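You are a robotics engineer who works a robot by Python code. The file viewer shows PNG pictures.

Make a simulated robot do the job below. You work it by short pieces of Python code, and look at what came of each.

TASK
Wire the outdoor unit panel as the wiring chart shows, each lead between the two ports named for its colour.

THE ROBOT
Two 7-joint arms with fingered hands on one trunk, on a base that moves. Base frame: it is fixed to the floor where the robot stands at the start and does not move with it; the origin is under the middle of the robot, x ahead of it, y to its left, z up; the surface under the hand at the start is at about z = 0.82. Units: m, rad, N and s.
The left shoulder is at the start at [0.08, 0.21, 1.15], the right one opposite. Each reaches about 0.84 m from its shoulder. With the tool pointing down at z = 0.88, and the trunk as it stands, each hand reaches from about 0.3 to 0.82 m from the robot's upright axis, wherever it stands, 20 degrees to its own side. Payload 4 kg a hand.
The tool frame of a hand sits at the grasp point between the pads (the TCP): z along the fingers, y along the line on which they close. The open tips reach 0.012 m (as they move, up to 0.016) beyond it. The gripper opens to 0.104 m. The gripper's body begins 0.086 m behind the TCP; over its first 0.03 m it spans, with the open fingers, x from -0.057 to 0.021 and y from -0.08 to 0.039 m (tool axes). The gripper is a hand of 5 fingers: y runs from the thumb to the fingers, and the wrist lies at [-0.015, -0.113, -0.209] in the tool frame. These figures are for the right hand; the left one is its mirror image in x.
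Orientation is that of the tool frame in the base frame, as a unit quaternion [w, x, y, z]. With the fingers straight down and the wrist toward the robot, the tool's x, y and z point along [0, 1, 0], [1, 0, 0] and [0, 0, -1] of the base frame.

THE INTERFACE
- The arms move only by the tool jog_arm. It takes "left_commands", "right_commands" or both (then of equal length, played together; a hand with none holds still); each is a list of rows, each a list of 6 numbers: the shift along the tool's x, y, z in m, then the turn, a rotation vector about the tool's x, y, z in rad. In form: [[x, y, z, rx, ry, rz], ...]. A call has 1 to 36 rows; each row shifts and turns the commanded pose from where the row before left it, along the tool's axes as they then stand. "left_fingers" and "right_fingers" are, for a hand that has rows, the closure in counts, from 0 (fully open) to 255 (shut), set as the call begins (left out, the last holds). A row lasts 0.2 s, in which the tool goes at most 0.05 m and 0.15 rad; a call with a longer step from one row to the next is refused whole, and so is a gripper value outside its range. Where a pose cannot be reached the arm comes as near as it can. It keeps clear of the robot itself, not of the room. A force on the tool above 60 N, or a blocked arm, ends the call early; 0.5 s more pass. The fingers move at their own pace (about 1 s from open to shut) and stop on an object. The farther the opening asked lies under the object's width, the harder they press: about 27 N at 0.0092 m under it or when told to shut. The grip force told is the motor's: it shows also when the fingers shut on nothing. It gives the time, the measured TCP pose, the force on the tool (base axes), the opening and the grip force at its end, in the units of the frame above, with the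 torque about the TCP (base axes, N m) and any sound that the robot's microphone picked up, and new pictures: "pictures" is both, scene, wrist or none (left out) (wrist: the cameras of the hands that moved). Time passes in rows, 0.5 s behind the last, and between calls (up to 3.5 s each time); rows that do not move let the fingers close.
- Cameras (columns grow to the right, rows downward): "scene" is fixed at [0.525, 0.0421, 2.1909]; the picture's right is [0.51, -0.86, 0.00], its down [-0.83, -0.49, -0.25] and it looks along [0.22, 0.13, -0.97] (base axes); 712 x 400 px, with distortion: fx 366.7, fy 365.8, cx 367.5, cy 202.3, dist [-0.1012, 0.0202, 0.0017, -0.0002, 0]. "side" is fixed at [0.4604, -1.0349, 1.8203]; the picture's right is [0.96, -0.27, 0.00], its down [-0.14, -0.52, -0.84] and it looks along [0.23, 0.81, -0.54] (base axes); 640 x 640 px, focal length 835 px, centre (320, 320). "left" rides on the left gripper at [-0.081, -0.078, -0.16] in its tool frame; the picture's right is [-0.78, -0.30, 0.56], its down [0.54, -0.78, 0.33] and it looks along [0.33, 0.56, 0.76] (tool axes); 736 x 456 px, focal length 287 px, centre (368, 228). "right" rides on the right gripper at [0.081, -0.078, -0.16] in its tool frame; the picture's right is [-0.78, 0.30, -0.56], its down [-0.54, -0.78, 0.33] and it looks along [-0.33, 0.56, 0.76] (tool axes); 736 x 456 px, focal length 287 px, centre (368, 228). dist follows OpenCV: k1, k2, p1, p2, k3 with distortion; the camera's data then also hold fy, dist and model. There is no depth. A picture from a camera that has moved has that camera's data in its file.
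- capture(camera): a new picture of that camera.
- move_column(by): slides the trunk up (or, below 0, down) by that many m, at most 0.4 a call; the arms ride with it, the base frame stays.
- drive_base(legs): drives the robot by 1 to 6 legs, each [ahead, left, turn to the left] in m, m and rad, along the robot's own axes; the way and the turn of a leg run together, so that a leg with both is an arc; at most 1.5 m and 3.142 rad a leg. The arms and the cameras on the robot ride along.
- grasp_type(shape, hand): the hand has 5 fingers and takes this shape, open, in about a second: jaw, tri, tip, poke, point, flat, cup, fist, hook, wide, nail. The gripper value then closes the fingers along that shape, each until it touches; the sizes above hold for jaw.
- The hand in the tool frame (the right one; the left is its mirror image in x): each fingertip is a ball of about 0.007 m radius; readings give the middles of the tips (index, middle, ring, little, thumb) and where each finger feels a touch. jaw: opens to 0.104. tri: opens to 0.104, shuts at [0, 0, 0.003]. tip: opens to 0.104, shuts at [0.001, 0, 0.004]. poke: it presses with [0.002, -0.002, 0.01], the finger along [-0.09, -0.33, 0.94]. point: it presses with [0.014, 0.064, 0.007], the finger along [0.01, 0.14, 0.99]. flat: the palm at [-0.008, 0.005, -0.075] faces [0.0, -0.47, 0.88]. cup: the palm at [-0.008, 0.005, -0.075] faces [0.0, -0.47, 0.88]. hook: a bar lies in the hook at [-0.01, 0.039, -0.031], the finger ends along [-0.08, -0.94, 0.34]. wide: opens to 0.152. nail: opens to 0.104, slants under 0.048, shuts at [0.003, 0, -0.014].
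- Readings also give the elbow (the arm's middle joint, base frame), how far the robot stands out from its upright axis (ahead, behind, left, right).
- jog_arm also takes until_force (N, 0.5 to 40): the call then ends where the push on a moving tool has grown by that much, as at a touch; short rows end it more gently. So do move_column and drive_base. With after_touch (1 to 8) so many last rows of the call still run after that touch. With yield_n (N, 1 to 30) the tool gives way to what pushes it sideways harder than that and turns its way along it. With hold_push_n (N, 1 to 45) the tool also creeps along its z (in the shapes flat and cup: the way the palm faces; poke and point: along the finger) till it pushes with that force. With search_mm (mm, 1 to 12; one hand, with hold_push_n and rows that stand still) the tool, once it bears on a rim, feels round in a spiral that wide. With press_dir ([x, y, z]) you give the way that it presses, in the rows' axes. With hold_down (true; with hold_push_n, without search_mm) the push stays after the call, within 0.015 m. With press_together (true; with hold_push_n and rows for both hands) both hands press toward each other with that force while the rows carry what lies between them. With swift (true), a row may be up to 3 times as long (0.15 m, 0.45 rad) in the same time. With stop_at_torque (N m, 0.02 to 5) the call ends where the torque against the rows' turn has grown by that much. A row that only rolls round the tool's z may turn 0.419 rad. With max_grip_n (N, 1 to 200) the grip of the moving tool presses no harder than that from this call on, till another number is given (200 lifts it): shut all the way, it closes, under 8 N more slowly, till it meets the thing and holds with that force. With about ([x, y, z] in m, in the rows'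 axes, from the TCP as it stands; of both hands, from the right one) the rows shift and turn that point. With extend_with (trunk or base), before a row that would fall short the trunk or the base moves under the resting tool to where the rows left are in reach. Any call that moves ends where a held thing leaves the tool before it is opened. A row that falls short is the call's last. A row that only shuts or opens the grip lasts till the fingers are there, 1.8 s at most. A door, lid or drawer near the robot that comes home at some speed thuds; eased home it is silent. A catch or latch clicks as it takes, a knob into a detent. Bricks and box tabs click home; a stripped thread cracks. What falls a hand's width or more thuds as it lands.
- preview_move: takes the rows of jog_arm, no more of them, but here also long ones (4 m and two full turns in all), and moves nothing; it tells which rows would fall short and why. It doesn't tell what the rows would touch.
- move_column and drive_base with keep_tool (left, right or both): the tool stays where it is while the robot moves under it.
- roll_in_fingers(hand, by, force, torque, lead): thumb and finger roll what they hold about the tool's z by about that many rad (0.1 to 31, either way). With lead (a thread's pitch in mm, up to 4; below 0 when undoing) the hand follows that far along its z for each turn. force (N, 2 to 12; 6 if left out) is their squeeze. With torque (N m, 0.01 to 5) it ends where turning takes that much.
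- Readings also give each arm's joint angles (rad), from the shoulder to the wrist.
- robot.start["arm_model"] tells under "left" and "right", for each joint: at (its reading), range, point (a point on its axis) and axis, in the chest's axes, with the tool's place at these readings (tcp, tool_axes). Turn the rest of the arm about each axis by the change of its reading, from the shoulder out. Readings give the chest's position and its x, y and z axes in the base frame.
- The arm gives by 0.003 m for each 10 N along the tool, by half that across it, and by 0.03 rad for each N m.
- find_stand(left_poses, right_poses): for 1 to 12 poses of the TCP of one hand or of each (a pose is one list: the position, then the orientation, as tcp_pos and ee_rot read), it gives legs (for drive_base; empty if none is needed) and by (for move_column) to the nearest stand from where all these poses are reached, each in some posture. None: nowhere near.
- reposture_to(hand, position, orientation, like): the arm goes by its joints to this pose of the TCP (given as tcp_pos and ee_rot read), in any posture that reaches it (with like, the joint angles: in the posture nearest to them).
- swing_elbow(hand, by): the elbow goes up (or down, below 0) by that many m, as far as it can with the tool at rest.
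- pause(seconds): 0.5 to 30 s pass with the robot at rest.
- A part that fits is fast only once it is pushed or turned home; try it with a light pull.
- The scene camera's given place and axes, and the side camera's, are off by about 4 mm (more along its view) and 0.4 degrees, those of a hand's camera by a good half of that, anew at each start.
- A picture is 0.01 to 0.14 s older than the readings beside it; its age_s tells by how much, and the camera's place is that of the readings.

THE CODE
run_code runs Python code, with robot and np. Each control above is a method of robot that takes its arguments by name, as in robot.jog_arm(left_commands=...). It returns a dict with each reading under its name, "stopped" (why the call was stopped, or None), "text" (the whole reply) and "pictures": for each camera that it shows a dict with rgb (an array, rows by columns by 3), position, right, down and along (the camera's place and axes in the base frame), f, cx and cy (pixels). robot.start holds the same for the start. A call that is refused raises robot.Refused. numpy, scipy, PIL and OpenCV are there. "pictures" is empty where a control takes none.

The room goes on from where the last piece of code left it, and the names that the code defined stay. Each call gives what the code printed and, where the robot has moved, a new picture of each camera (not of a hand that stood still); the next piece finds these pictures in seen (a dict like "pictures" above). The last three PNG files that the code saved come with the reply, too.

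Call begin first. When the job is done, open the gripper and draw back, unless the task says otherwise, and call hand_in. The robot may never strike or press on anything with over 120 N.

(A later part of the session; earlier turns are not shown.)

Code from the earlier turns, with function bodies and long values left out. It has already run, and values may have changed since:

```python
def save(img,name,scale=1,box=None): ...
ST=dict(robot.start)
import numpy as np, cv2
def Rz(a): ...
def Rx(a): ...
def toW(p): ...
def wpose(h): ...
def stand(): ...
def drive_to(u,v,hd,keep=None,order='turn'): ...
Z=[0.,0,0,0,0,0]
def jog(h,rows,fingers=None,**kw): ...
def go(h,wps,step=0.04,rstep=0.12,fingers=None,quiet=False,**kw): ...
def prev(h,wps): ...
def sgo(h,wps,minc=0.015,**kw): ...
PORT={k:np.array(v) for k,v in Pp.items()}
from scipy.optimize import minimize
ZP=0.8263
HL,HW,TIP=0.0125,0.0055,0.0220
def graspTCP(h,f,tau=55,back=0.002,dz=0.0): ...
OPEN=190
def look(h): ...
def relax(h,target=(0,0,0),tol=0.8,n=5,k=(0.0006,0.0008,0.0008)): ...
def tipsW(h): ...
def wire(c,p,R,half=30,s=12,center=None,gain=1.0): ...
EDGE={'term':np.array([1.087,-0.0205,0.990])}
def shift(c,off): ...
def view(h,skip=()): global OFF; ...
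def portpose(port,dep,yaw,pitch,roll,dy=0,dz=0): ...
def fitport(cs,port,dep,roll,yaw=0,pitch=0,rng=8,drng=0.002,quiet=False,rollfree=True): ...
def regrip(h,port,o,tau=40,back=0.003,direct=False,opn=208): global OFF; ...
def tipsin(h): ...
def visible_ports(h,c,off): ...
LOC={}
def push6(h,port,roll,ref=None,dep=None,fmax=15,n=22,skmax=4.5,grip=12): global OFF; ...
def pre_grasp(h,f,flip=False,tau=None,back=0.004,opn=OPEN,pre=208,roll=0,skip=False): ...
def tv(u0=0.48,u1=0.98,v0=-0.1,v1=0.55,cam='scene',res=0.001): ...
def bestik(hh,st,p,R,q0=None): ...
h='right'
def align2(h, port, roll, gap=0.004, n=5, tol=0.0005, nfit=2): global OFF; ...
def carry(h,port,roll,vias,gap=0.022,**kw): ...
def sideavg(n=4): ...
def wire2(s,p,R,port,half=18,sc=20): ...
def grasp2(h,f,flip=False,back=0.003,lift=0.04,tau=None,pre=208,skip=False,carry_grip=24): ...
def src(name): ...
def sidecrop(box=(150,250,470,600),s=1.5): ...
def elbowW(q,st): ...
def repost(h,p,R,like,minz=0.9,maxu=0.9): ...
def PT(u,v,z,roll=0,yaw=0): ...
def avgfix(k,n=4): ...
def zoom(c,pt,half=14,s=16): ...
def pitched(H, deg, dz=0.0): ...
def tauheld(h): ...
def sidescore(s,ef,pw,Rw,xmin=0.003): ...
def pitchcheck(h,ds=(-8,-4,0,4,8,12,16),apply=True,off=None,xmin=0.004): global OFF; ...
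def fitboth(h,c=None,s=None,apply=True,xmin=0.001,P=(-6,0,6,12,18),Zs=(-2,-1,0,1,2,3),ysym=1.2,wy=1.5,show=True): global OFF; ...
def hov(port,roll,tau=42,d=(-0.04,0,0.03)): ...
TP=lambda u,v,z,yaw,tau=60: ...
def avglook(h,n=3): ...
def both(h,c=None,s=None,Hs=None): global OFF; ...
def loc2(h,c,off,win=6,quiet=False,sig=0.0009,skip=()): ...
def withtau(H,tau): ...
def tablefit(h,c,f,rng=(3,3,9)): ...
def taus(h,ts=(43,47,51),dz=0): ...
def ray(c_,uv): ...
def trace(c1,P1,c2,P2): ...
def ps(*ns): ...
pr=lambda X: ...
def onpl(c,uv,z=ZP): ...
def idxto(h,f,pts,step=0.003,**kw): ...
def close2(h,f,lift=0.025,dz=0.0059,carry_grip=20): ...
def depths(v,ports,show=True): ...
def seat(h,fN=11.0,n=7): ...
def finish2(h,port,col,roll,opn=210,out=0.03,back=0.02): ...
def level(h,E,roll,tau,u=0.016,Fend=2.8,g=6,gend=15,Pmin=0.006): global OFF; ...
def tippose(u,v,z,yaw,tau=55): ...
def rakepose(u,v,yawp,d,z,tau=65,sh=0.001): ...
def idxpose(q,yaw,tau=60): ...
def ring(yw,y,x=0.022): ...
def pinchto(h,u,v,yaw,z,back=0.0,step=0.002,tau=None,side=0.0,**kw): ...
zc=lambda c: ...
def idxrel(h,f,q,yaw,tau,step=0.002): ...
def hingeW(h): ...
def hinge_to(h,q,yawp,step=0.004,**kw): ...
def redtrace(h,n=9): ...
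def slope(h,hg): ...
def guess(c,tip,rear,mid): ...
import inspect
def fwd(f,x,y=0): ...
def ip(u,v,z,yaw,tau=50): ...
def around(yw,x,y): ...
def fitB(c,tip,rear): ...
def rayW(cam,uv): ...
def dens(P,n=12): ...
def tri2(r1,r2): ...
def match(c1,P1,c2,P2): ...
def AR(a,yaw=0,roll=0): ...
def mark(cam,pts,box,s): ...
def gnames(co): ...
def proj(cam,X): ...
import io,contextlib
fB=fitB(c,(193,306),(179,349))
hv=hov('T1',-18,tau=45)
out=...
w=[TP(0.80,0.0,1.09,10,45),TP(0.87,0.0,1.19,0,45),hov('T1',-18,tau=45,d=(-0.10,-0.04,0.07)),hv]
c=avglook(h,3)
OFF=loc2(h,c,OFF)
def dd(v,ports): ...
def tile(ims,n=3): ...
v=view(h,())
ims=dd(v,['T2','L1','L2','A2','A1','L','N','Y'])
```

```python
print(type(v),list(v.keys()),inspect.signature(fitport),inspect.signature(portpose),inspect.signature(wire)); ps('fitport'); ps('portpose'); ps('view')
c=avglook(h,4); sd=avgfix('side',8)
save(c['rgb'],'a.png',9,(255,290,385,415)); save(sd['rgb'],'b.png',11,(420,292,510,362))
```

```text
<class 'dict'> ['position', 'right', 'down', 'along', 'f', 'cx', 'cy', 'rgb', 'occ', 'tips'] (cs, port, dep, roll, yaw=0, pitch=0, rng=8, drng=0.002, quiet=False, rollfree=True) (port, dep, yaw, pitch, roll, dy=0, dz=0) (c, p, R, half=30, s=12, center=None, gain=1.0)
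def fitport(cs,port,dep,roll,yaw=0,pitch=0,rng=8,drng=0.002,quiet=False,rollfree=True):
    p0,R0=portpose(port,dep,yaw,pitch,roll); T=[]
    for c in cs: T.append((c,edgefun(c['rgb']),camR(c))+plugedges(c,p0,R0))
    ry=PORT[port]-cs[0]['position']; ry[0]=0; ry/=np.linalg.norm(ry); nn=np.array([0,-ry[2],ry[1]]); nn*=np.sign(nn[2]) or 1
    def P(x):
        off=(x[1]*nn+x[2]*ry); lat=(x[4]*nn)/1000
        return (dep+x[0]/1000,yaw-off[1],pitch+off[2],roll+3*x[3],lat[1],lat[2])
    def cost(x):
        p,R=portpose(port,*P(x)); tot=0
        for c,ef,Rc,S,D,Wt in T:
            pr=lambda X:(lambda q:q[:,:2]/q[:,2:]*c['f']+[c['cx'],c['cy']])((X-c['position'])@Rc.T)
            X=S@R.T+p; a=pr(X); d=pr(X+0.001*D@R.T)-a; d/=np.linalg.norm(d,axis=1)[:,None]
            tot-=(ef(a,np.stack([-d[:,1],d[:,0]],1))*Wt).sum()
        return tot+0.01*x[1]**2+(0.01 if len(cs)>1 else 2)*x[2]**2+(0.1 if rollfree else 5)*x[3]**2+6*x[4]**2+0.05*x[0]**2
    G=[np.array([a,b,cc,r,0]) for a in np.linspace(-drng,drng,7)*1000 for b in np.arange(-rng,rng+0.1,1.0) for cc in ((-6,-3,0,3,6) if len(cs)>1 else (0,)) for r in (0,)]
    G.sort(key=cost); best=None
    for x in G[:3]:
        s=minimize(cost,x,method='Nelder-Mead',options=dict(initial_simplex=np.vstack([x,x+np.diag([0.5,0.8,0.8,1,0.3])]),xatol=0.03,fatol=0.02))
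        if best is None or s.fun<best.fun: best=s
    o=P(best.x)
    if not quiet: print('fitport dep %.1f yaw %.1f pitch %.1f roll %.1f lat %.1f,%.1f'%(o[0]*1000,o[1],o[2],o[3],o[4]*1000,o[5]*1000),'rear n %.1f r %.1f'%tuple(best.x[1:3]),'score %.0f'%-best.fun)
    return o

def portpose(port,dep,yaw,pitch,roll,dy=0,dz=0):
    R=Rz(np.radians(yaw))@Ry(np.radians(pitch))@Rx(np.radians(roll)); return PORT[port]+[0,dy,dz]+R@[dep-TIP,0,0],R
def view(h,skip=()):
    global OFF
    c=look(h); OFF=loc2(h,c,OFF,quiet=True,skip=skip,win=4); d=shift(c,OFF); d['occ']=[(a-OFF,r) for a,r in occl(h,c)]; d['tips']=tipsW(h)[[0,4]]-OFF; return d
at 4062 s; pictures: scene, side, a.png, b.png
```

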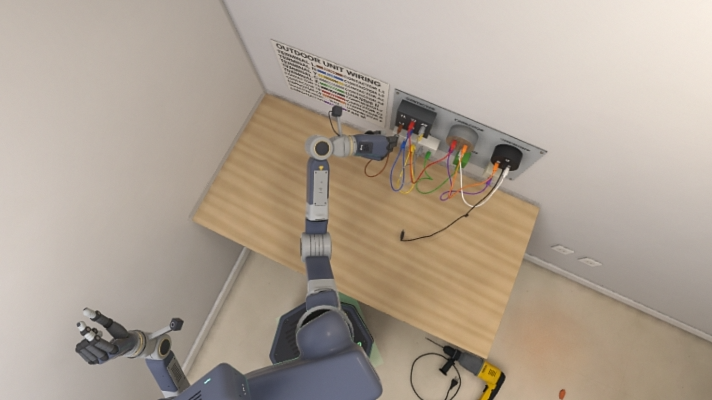

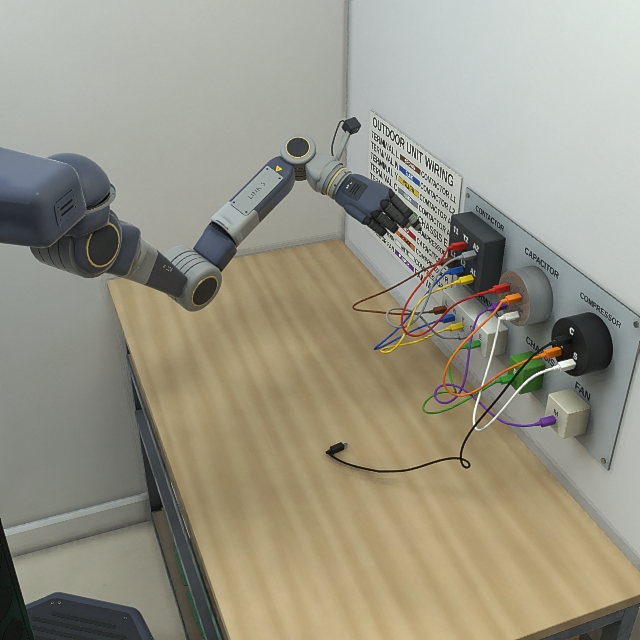

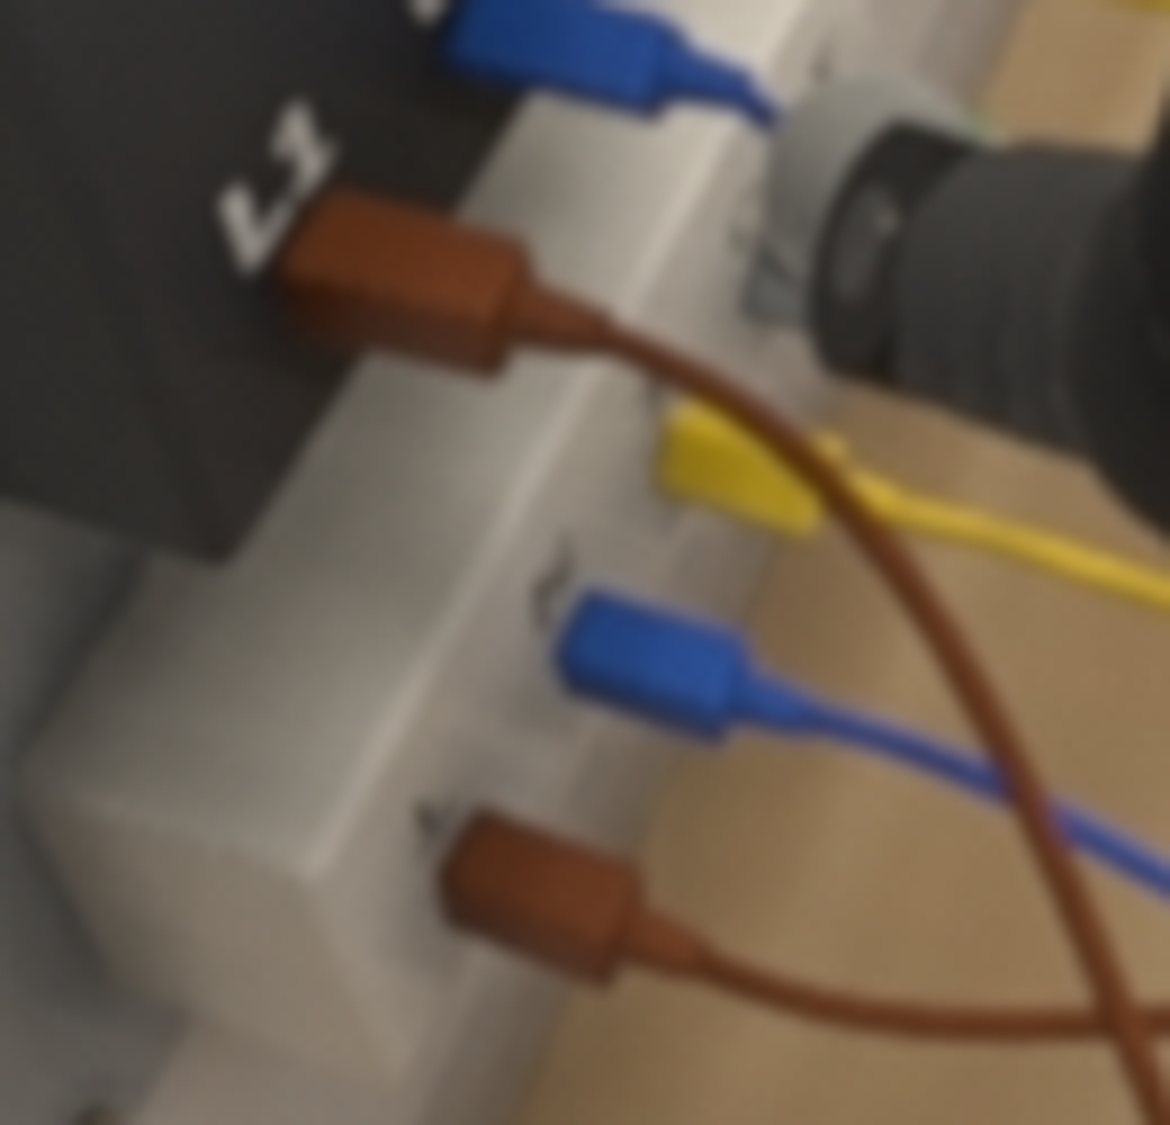

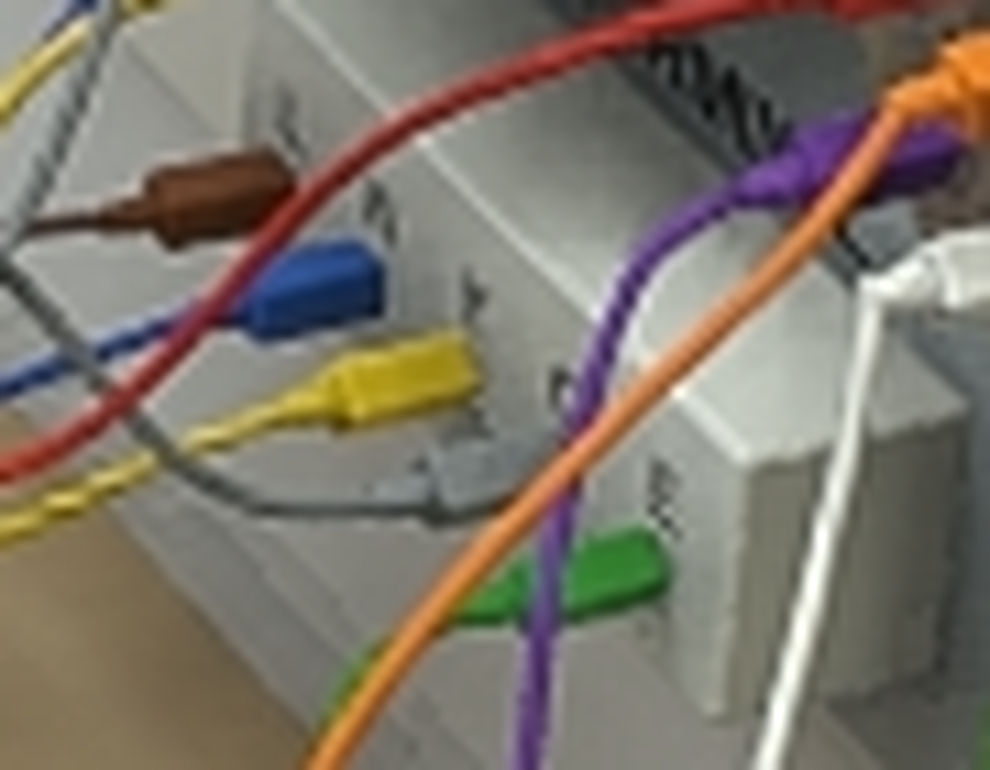

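```python
def dq(v,ports):
    o={}
    for k in ports:
        b=io.StringIO()
        try:
            with contextlib.redirect_stdout(b): depths(v,[k])
            o[k]=eval(b.getvalue().strip().splitlines()[-1])[k]
        except Exception as e: o[k]='hidden'
    print(o); return o
dq(sd,['L','N','Y','C','E','chE','M'])
dq(sd,['L2','A1','T2','A2','C1','C2','FAN','HERM','cR','cS','cC'])
w=[hov('T1',-30,tau=45,d=(-0.09,0.04,0.01))]
print(prev(h,w)['text'].split('\n')[0])
```

```text
{'L': '7.4 (r8 s145)', 'N': '7.9 (r-9 s151)', 'Y': '7.8 (r-33 s165)', 'C': '10.3 (r36 s102)', 'E': '7.7 (r-30 s141)', 'chE': '3.0 (r-36 s122)', 'M': '7.9 (r16 s141)'}
{'L2': '8.9 (r-27 s142)', 'A1': '8.5 (r36 s169)', 'T2': '9.9 (r-8 s146)', 'A2': '8.4 (r-34 s134)', 'C1': '9.0 (r-7 s144)', 'C2': '9.5 (r11 s151)', 'FAN': '9.5 (r-7 s133)', 'HERM': '9.3 (r-35 s143)', 'cR': '8.5 (r-12 s160)', 'cS': '8.9 (r15 s162)', 'cC': '-10.4 (r-48 s92)'}
every row is in reach
at 4062 s; pictures: scene, side
```

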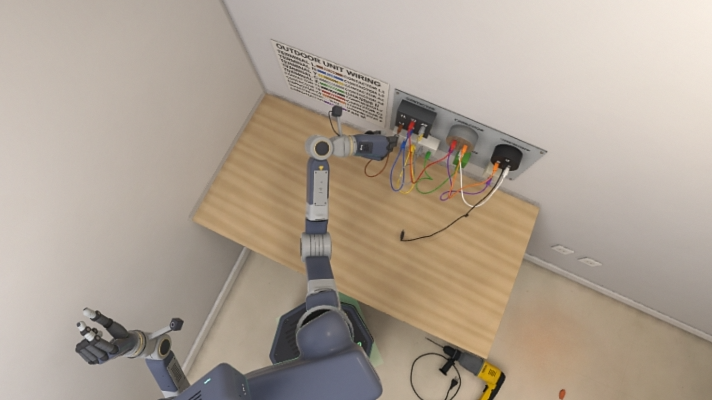

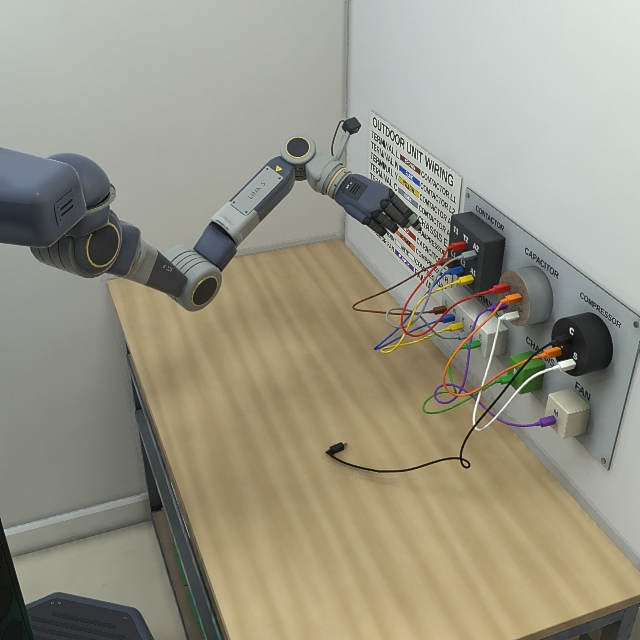

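```python
print(HL,HW,TIP,EDGE,{k:PORT[k].round(4).tolist() for k in PORT})
def lin(a): a=a/255.; return np.where(a<0.04045,a/12.92,((a+0.055)/1.055)**2.4)
def faces(cam,p,R):
    cm=R.T@(cam['position']-p); ext=np.array([HL,HW,HW]); F=[]
    for k in range(3):
        for sg in(-1,1):
            if cm[k]*sg>ext[k]:
                i,j=[x for x in range(3) if x!=k]; Q=np.zeros((4,3)); Q[:,k]=sg*ext[k]; Q[:,i]=np.array([1,1,-1,-1])*ext[i]; Q[:,j]=np.array([1,-1,-1,1])*ext[j]; F.append(Q)
    t=np.linspace(0,2*np.pi,16,endpoint=False); rg=lambda x,r:np.c_[np.full(16,x),r*np.cos(t),r*np.sin(t)]
    F.append(np.vstack([rg(-HL,0.0036),rg(-HL-0.011,0.0022)]))
    return F
def rfit(cam,port,roll,dep=0.0085,sig=1.0,mg=3.0,S=6,linear=True,excl=None):
    p0,R0=portpose(port,dep,0,0,roll); F0=faces(cam,p0,R0); uv=np.vstack([proj(cam,f@R0.T+p0) for f in F0])
    x0,y0=np.floor(uv.min(0)-7).astype(int); x1,y1=np.ceil(uv.max(0)+7).astype(int); W_,H=x1-x0,y1-y0
    I=cam['rgb'][y0:y1,x0:x1].astype(float); I=lin(I) if linear else I/255
    ry=PORT[port]-cam['position']; ry[0]=0; ry/=np.linalg.norm(ry); nn=np.array([0,-ry[2],ry[1]])
    def alphas(x):
        lat=nn*x[2]/1000; off=nn*x[3]
        p,R=portpose(port,dep+x[0]/1000,-off[1],off[2],roll+x[1]*5,lat[1],lat[2]); lab=np.zeros((H*S,W_*S),np.uint8)
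        F=faces(cam,p,R)
        for i,f in enumerate(F):
            q=((proj(cam,f@R.T+p)-[x0,y0]+0.5)*S-0.5).astype(np.float32); cv2.fillConvexPoly(lab,np.round(cv2.convexHull(q)[:,0]*16).astype(np.int32),i+1,cv2.LINE_8,4)
        return np.stack([cv2.resize(cv2.GaussianBlur((lab==i+1).astype(np.float32),(0,0),abs(sig*np.exp(0.2*x[4]))*S),(W_,H),interpolation=cv2.INTER_AREA) for i in range(len(F))],-1)
    body=np.zeros((H,W_),np.uint8); cv2.fillConvexPoly(body,np.round(cv2.convexHull((np.vstack([proj(cam,f@R0.T+p0) for f in F0[:-1]])-[x0,y0]).astype(np.float32))[:,0]).astype(np.int32),1)
    M=cv2.distanceTransform(1-body,cv2.DIST_L2,3)<=mg
    ys,xs=np.mgrid[:H,:W_]; X_=(xs[M]-W_/2)/10; Y_=(ys[M]-H/2)/10; B=np.c_[np.ones(M.sum()),X_,Y_,X_*X_,Y_*Y_,X_*Y_]; Im=I[M]; w0=1/np.sqrt(Im.mean(1,keepdims=True)+0.03) if linear else np.ones((M.sum(),1))
    def cost(x,full=False):
        A=alphas(x)[M]; D=np.c_[A,(1-A.sum(1))[:,None]*B]; w=w0.copy()
        for it in range(3):
            co=np.linalg.solve((D*w).T@(D*w)+1e-5*np.eye(D.shape[1]),(D*w).T@(Im*w)); r=np.linalg.norm((Im-D@co)*w0,axis=1,keepdims=True); w=w0/np.sqrt(1+(r/0.04)**2)
        if full: O=I.copy(); O[M]=D@co; return O
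        return np.log(1+(r/0.04)**2).sum()+0.3*x[2]**2+0.3*x[3]**2+0.5*x[4]**2
    m=minimize(cost,np.zeros(5),method='Nelder-Mead',options=dict(initial_simplex=np.vstack([np.zeros(5),np.diag([0.8,1,0.6,1,1])]),xatol=0.04,fatol=0.05,maxfev=260))
    O=cost(m.x,True); im=np.hstack([I,O]); im=(np.clip(im,0,1)**(1/2.2 if linear else 1)*255).astype(np.uint8)
    return dict(dep=dep*1000+m.x[0],roll=roll+5*m.x[1],lat=m.x[2],tilt=m.x[3],sig=sig*np.exp(0.2*m.x[4]),cost=m.fun/M.sum(),im=cv2.resize(im,None,fx=7,fy=7,interpolation=cv2.INTER_CUBIC))
def rbest(cam,port,rolls=(-30,0,30),**kw):
    o=min([rfit(cam,port,r,**kw) for r in rolls],key=lambda d:d['cost']); print(port,{k:round(float(x),2) for k,x in o.items() if k!='im'}); return o
import time; t0=time.time()
vv=shift(c,OFF); ims=[rbest(vv,k)['im'] for k in ['L','N','Y','L1','L2','A1','T2','A2']]; print(time.time()-t0)
save(tile(ims,2),'a.png')
```

```text
0.0125 0.0055 0.022 {'term': array([ 1.087 , -0.0205,  0.99  ]), 'ch': array([ 1.087 , -0.1365,  0.99  ]), 'fan': array([ 1.087 , -0.2605,  0.99  ]), 'con': array([1.087 , 0.028 , 1.1525])} {'A1': [1.087, 0.0498, 1.0685], 'A2': [1.087, 0.0499, 1.1185], 'C': [1.087, 0.0337, 0.957], 'C1': [1.0871, -0.0615, 1.1105], 'C2': [1.0872, -0.0976, 1.1106], 'E': [1.0871, 0.0016, 0.9571], 'FAN': [1.0872, -0.0615, 1.0764], 'HERM': [1.0873, -0.0976, 1.0765], 'L': [1.087, 0.13, 0.957], 'L1': [1.0869, 0.1221, 1.0684], 'L2': [1.087, 0.0859, 1.0685], 'M': [1.0875, -0.2351, 0.9572], 'N': [1.087, 0.0979, 0.957], 'T1': [1.0868, 0.122, 1.1186], 'T2': [1.0868, 0.086, 1.1185], 'Y': [1.087, 0.0658, 0.957], 'cC': [1.0875, -0.2349, 1.1145], 'cR': [1.0876, -0.217, 1.0805], 'cS': [1.0876, -0.253, 1.0805], 'chE': [1.0873, -0.1147, 0.9571]}
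L {'dep': 8.83, 'roll': 0.59, 'lat': 0.22, 'tilt': 2.4, 'sig': 0.89, 'cost': 1.22}
N {'dep': 8.84, 'roll': -2.6, 'lat': -0.04, 'tilt': 0.8, 'sig': 1.21, 'cost': 1.41}
Y {'dep': 7.76, 'roll': 43.61, 'lat': -2.49, 'tilt': 6.45, 'sig': 0.77, 'cost': 2.15}
L1 {'dep': 7.09, 'roll': -1.48, 'lat': -1.1, 'tilt': 2.11, 'sig': 2.11, 'cost': 1.1}
L2 {'dep': 6.21, 'roll': -27.28, 'lat': -0.36, 'tilt': 2.46, 'sig': 1.69, 'cost': 1.86}
A1 {'dep': 7.49, 'roll': 38.24, 'lat': 1.74, 'tilt': -0.37, 'sig': 1.02, 'cost': 2.39}
T2 {'dep': 7.87, 'roll': -4.02, 'lat': 0.02, 'tilt': 3.63, 'sig': 1.46, 'cost': 1.47}
A2 {'dep': 6.49, 'roll': 38.86, 'lat': 0.01, 'tilt': 2.81, 'sig': 1.39, 'cost': 1.45}
24.316296339035034
at 4062 s; pictures: a.png
```

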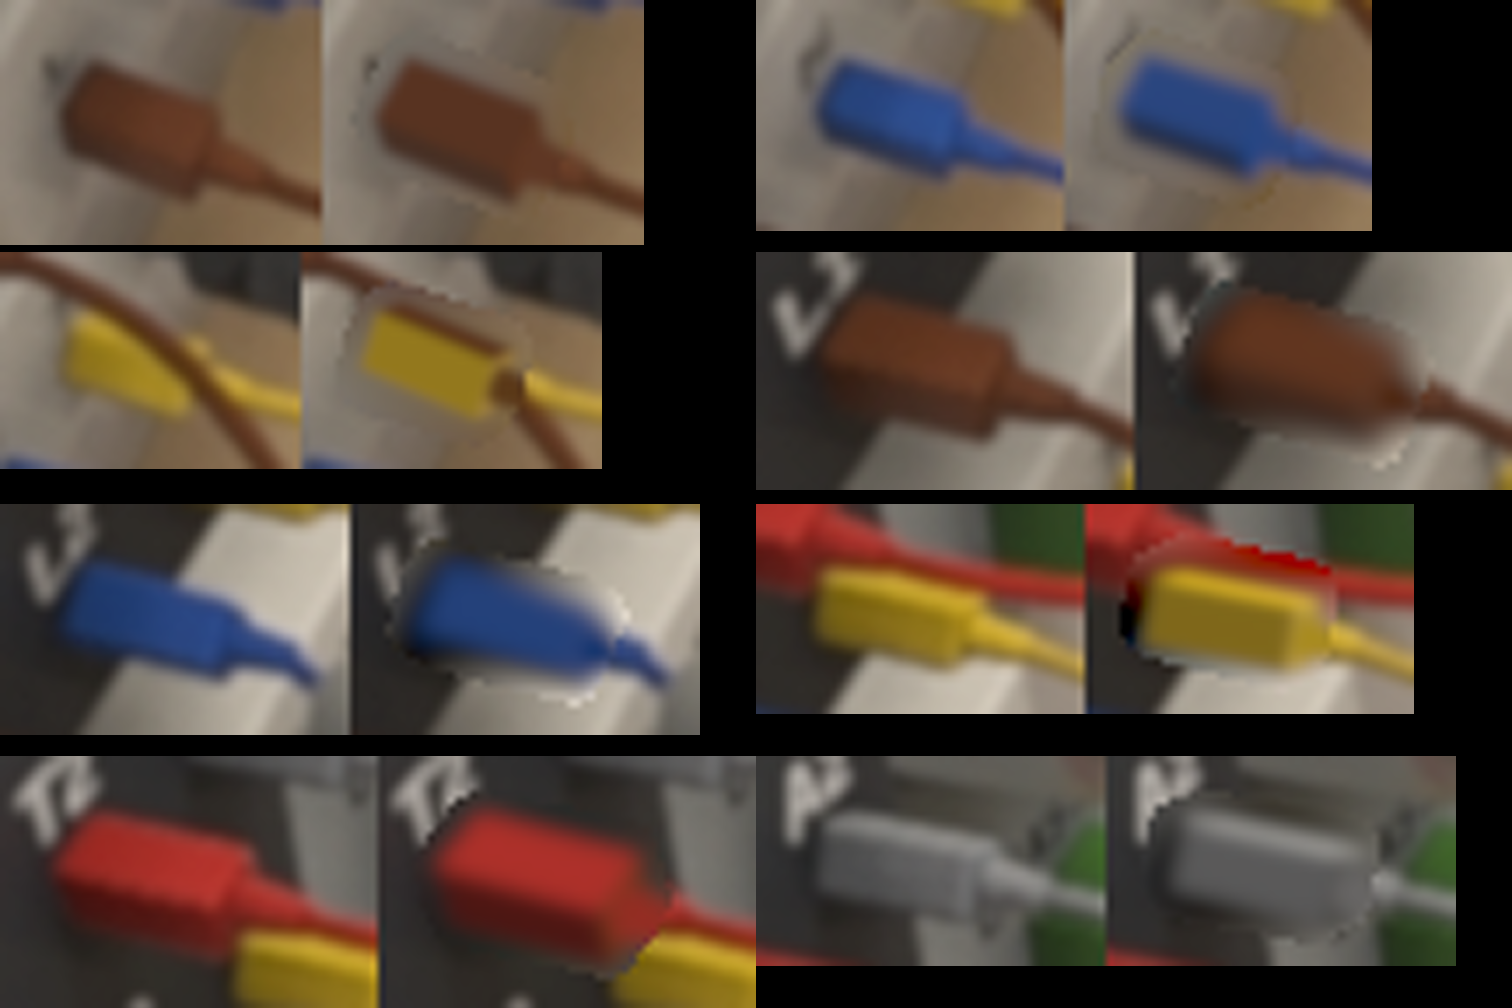

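```python
ims=[rbest(vv,k,rolls=(r,),linear=False,mg=2.5)['im'] for k,r in [('L',0),('N',-5),('L1',-2),('L2',-30),('A1',35),('T2',-8),('A2',38)]]
for k,r in [('L',0),('N',-5),('L1',-2),('L2',-30),('A1',35),('T2',-8),('A2',38)]:
    print(k,end=' '); fitport([v],k,0.0087,r,rng=3,drng=0.001,rollfree=False)
ims+=[rbest(sd,k,rolls=(r,),linear=False,mg=2.0,sig=0.6)['im'] for k,r in [('L',0),('N',-5),('Y',-33),('E',-30),('M',16),('L2',-30),('A1',35),('T2',-8),('A2',38),('C1',-7),('cR',-12),('cS',15)]]
save(tile(ims,3),'a.png')
```

```text
L {'dep': 8.64, 'roll': 1.45, 'lat': 0.24, 'tilt': 2.17, 'sig': 1.08, 'cost': 0.66}
N {'dep': 8.19, 'roll': -7.53, 'lat': -0.06, 'tilt': 0.96, 'sig': 1.2, 'cost': 0.74}
L1 {'dep': 7.87, 'roll': -11.1, 'lat': -1.87, 'tilt': 3.11, 'sig': 2.02, 'cost': 0.75}
L2 {'dep': 6.51, 'roll': -35.34, 'lat': -0.0, 'tilt': 0.94, 'sig': 1.99, 'cost': 1.18}
A1 {'dep': 8.55, 'roll': 44.94, 'lat': 0.88, 'tilt': 1.92, 'sig': 1.56, 'cost': 1.1}
T2 {'dep': 8.36, 'roll': -12.36, 'lat': -0.39, 'tilt': 2.29, 'sig': 1.42, 'cost': 0.8}
A2 {'dep': 7.77, 'roll': 28.05, 'lat': -0.47, 'tilt': 2.81, 'sig': 1.57, 'cost': 0.9}
L fitport dep 8.0 yaw -2.3 pitch -1.0 roll 0.1 lat 0.1,-0.0 rear n -2.5 r 0.0 score 107
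N fitport dep 7.3 yaw -0.7 pitch -0.4 roll -5.3 lat 0.0,-0.0 rear n -0.8 r 0.0 score 134
L1 fitport dep 8.3 yaw 1.2 pitch 0.7 roll -2.0 lat -0.1,0.1 rear n 1.4 r 0.1 score 105
L2 fitport dep 8.5 yaw -0.7 pitch -0.6 roll -30.4 lat -0.0,0.0 rear n -0.9 r 0.0 score 136
A1 fitport dep 8.4 yaw -0.7 pitch -0.6 roll 35.5 lat -0.1,0.1 rear n -0.9 r 0.0 score 138
T2 fitport dep 8.9 yaw -0.9 pitch -0.9 roll -8.3 lat 0.0,-0.0 rear n -1.2 r 0.0 score 128
A2 fitport dep 8.0 yaw 0.5 pitch 0.7 roll 37.5 lat -0.3,0.3 rear n 0.8 r -0.1 score 95
L {'dep': 8.33, 'roll': 7.87, 'lat': 0.55, 'tilt': 0.62, 'sig': 0.36, 'cost': 1.44}
N {'dep': 8.05, 'roll': 4.76, 'lat': 0.62, 'tilt': -0.71, 'sig': 0.41, 'cost': 1.58}
Y {'dep': 7.1, 'roll': -37.46, 'lat': 1.0, 'tilt': -0.43, 'sig': 0.93, 'cost': 1.47}
E {'dep': 9.14, 'roll': -28.03, 'lat': 0.01, 'tilt': -1.41, 'sig': 0.54, 'cost': 1.91}
M {'dep': 8.49, 'roll': 17.86, 'lat': -0.06, 'tilt': 1.13, 'sig': 0.38, 'cost': 1.34}
L2 {'dep': 8.06, 'roll': -30.56, 'lat': 0.29, 'tilt': -0.35, 'sig': 0.7, 'cost': 1.34}
A1 {'dep': 8.32, 'roll': 28.25, 'lat': -0.3, 'tilt': -0.13, 'sig': 0.38, 'cost': 1.74}
T2 {'dep': 8.5, 'roll': -18.65, 'lat': -0.11, 'tilt': 1.61, 'sig': 0.88, 'cost': 1.1}
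A2 {'dep': 8.21, 'roll': 32.97, 'lat': 0.28, 'tilt': -1.97, 'sig': 0.34, 'cost': 1.33}
C1 {'dep': 8.92, 'roll': -10.84, 'lat': 0.33, 'tilt': -0.39, 'sig': 1.02, 'cost': 1.15}
cR {'dep': 8.74, 'roll': -12.58, 'lat': 0.23, 'tilt': -0.63, 'sig': 1.19, 'cost': 1.94}
cS {'dep': 8.35, 'roll': 14.94, 'lat': -0.08, 'tilt': -0.32, 'sig': 0.3, 'cost': 1.82}
at 4062 s; pictures: none, as the robot has not moved
```

```python
SD0=sd
ps('regrip')
w=[hov('A2',10,tau=42,d=(-0.09,0.02,0.06)),hov('A2',35,tau=42)]
t=prev(h,w+[hov('A2',35,tau=42,d=(0.012,0,0))])['text']; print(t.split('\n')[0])
jog(h,[Z]*2,fingers=208)
sgo(h,w,step=0.015,rstep=0.08,minc=0.005,quiet=True); print(ST[h+'_joint angles'],toW(ST[h+'_elbow']).round(2))
v=view(h,()); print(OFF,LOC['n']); o=fitport([v],'A2',0.0085,36,rng=4,drng=0.0015)
save(wire(v,*portpose('A2',*o),half=30,s=8),'a.png')
```

```text
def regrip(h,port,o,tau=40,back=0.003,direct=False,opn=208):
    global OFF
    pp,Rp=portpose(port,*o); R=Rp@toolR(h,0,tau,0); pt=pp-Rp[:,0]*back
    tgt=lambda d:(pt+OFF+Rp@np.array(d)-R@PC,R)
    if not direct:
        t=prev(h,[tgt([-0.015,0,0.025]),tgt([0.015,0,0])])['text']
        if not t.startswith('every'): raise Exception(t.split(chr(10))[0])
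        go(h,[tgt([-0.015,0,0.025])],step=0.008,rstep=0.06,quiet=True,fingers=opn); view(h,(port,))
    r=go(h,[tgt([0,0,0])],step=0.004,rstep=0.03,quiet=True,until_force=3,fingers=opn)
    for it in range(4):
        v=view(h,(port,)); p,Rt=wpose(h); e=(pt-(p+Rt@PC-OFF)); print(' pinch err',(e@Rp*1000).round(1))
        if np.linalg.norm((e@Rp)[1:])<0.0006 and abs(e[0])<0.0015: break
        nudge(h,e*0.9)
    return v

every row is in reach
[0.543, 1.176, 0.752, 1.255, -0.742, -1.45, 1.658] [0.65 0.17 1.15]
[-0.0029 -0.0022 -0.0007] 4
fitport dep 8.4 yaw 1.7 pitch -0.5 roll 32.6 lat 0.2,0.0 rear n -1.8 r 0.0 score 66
at 4067 s; pictures: scene, right, side, a.png
```

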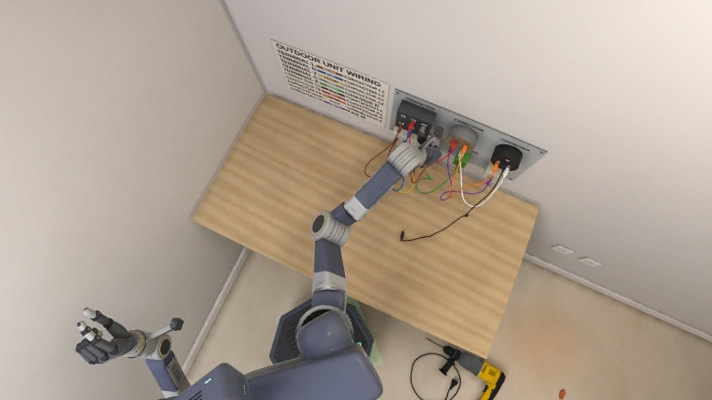

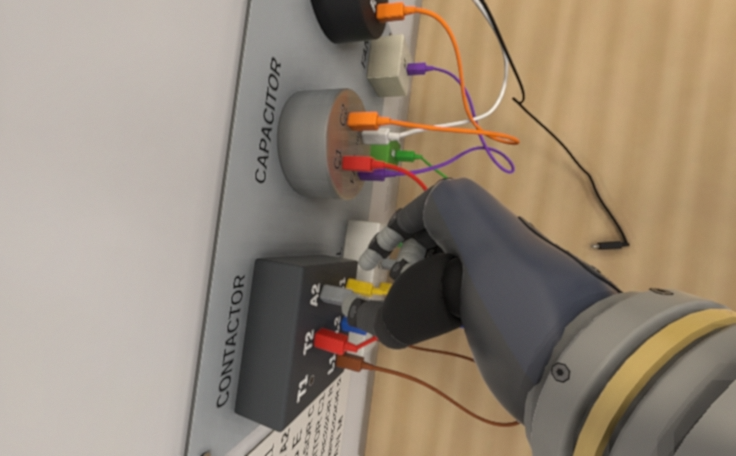

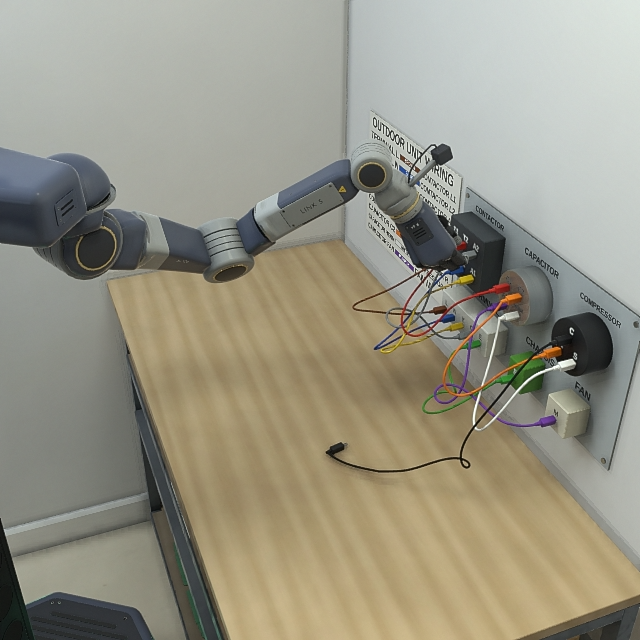

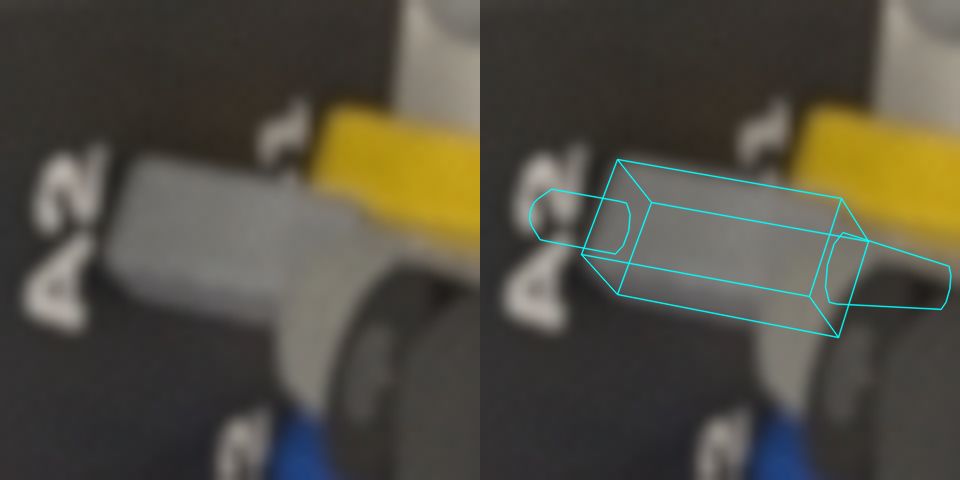

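```python
o=(0.0085,0,0,35,0,0)
v0=regrip(h,'A2',o,tau=42,back=0.005)
c0=avglook(h,3); p0_=wpose(h)
jog(h,[Z]*5,fingers=255,max_grip_n=8); jog(h,[Z]*3,fingers=255,max_grip_n=13)
c1=look(h); print(toW(ST[h+'_mean force']).round(1),ST[h+'_gripper_width'],((tipsW(h)[[0,4]]-OFF-PORT['A2'])@Rx(np.radians(35))*1000).round(1))
save(np.hstack([c0['rgb'][230:340,290:420],c1['rgb'][230:340,290:420]]).astype(np.uint8),'a.png',5)
```

```text
pinch err [-0.9 -0.2  0.2]
[0.1 0.5 0.2] 0.0102 [[-15.  -10.3   1. ]
 [-18.5  11.5   0.5]]
at 4076 s; pictures: scene, right, side, a.png
```

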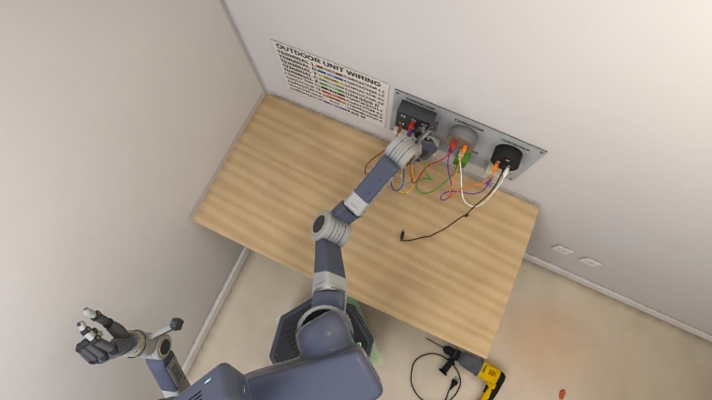

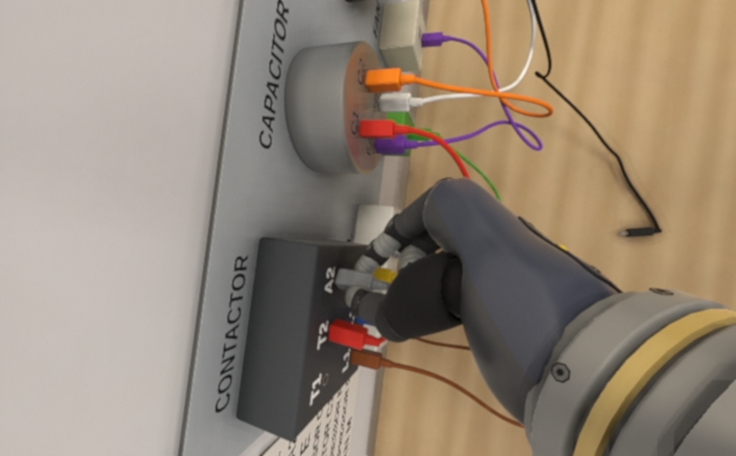

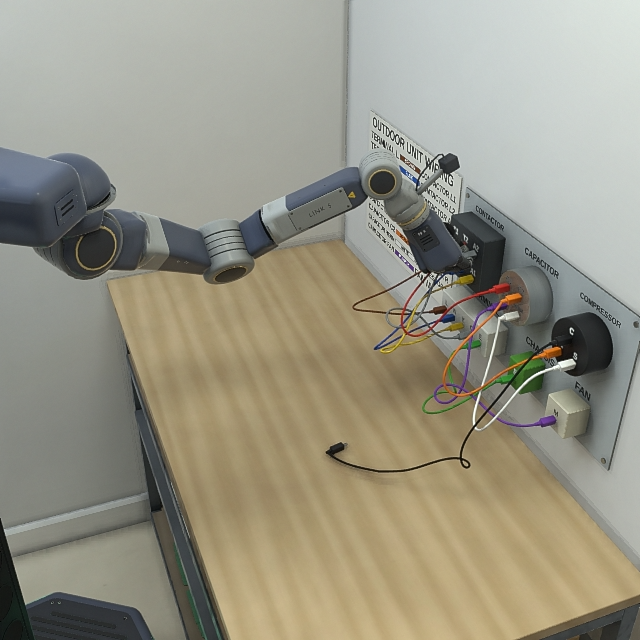

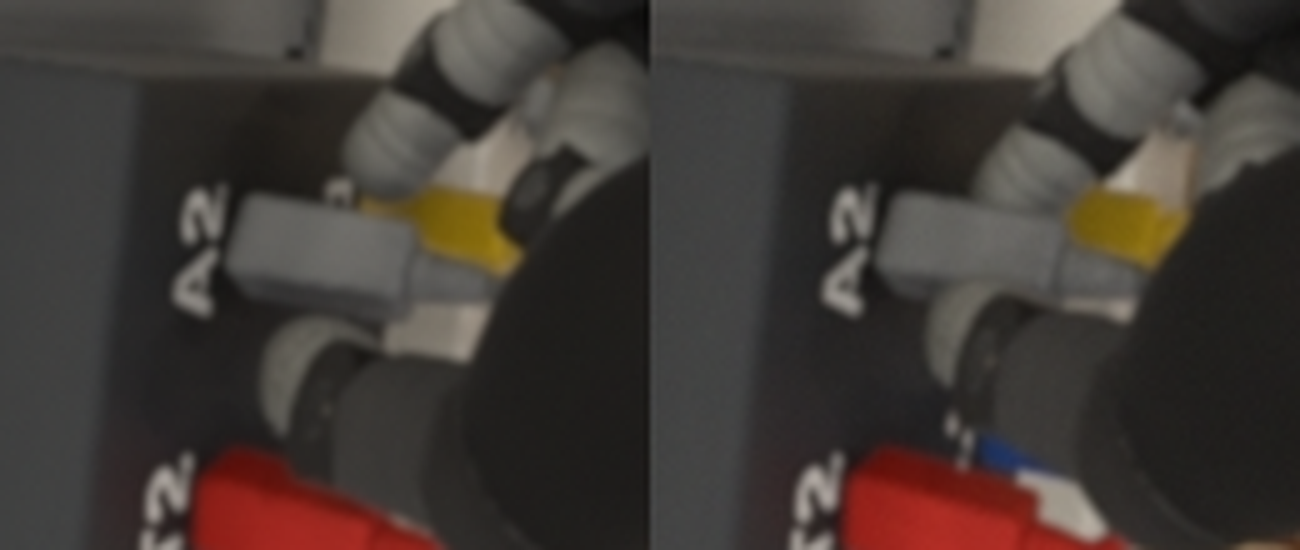

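```python
r=seat(h,11.5); relax(h)
jog(h,[Z]*4,fingers=208)
go(h,[p0_],step=0.003,quiet=True); c2=avglook(h,3)
def reg(a,b,box):
    x0,y0,x1,y1=box; A=cv2.resize(a[y0:y1,x0:x1].astype(np.float32).mean(2),None,fx=4,fy=4,interpolation=cv2.INTER_CUBIC); B=cv2.resize(b[y0-4:y1+4,x0-4:x1+4].astype(np.float32).mean(2),None,fx=4,fy=4,interpolation=cv2.INTER_CUBIC)
    s=cv2.matchTemplate(B,A,cv2.TM_CCOEFF_NORMED); _,m,_,(i,j)=cv2.minMaxLoc(s); i=min(max(i,1),s.shape[1]-2); j=min(max(j,1),s.shape[0]-2)
    di=0.5*(s[j,i-1]-s[j,i+1])/(s[j,i-1]-2*s[j,i]+s[j,i+1]); dj=0.5*(s[j-1,i]-s[j+1,i])/(s[j-1,i]-2*s[j,i]+s[j+1,i])
    return np.array([(i+di)/4-4,(j+dj)/4-4]).round(2),round(m,3)
print('label',reg(c0['rgb'],c2['rgb'],(320,263,334,297)),'plug front',reg(c0['rgb'],c2['rgb'],(335,266,352,290)),'plug rear',reg(c0['rgb'],c2['rgb'],(364,281,380,292)))
save(np.hstack([c0['rgb'][240:320,305:400],c2['rgb'][240:320,305:400]]).astype(np.uint8),'a.png',7)
p,R=wpose(h); go(h,[(p+Rx(np.radians(35))@[-0.012,0,0.028],R),hov('A2',35,tau=42,d=(-0.09,0,0.06))],step=0.008,quiet=True)
sd=avgfix('side',8)
for k in ['A2','T2','A1']:
    q=proj(sd,PORT[k]-[0.013,0,0]).round().astype(int); print(k,reg(SD0['rgb'],sd['rgb'],(q[0]-9,q[1]-5,q[0]+10,q[1]+6)))
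```

```text
label (array([ 0.57, -0.87], dtype=float32), 0.993) plug front (array([ 0.43, -0.99], dtype=float32), 0.99) plug rear (array([-0.32, -0.39], dtype=float32), 0.977)
A2 (array([-0.05, -0.39], dtype=float32), 0.945)
T2 (array([ 0.06, -0.19], dtype=float32), 0.929)
A1 (array([ 0.06, -0.03], dtype=float32), 0.981)
at 4091 s; pictures: scene, right, side, a.png
```

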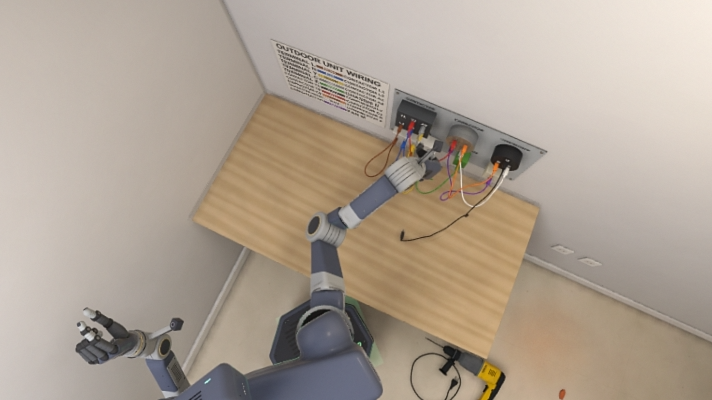

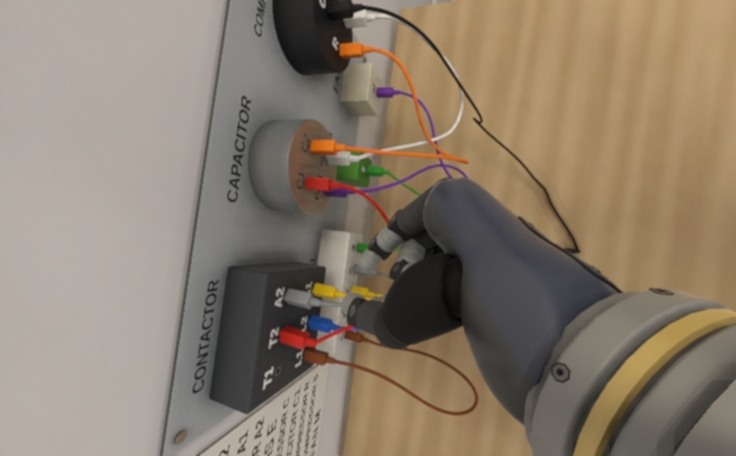

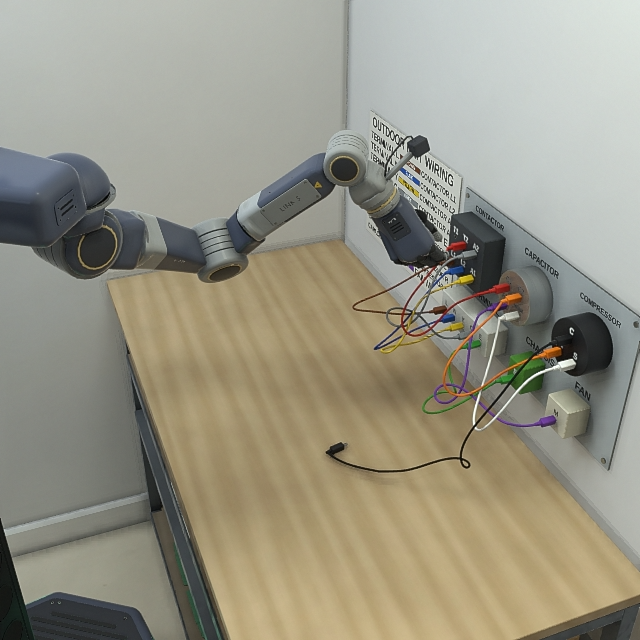

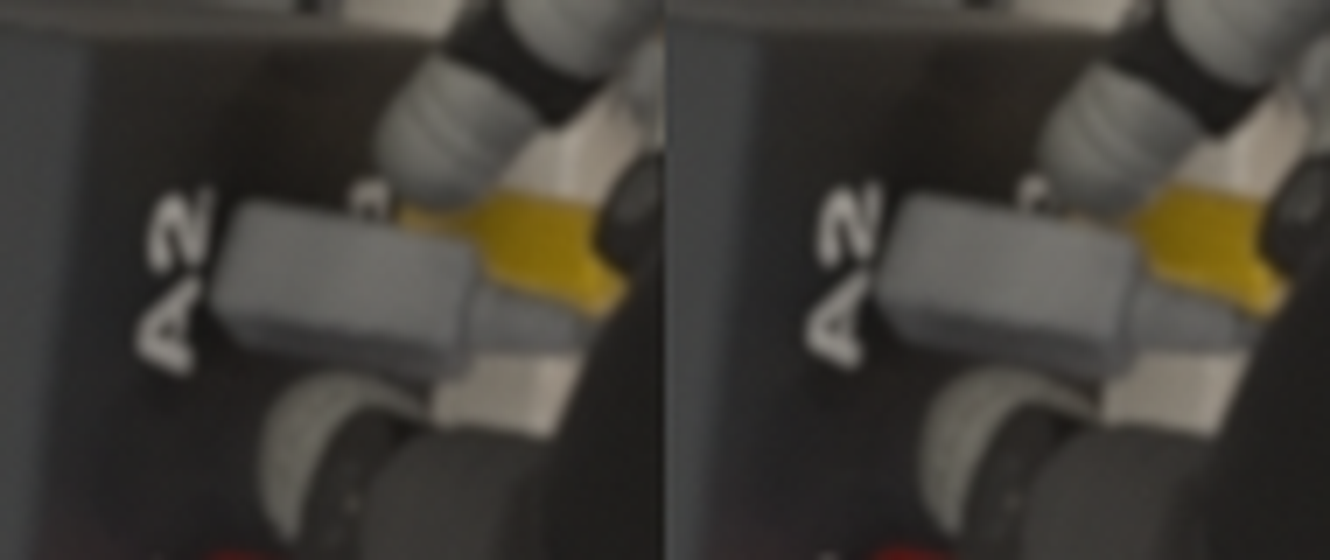

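```python
w=[TP(0.90,0.01,1.20,0,45),TP(0.81,-0.02,1.10,8,45),TP(0.785,-0.035,0.97,11,45)]
p,R=graspTCP(h,fB,45,0.004)
w+=[(p+R@[0,0,-0.03]+[0,0,0.02],R)]
t=prev(h,w+[(p,R)])['text']; print(t.split('\n')[0])
sgo(h,w,step=0.02,rstep=0.08,minc=0.002,quiet=True,fingers=OPEN)
c=look(h); fB=tablefit(h,c,fB); print(fB,ST[h+'_joint angles'],toW(ST[h+'_elbow']).round(2))
save(wire(c,np.array([fB[0],fB[1],ZP]),Rz(np.radians(fB[2])),half=45,s=6,gain=1.1),'a.png')
```

```text
every row is in reach
fit3 {'x': 0.1, 'y': -0.1, 'yaw': 0.4} score 0.93 n=54
(0.7903740609240493, -0.03381211839925276, 10.83776614997879) [0.23, -0.442, 0.463, 1.883, -0.705, -0.991, 2.274] [ 0.3  -0.05  1.01]
at 4098 s; pictures: scene, right, side, a.png
```

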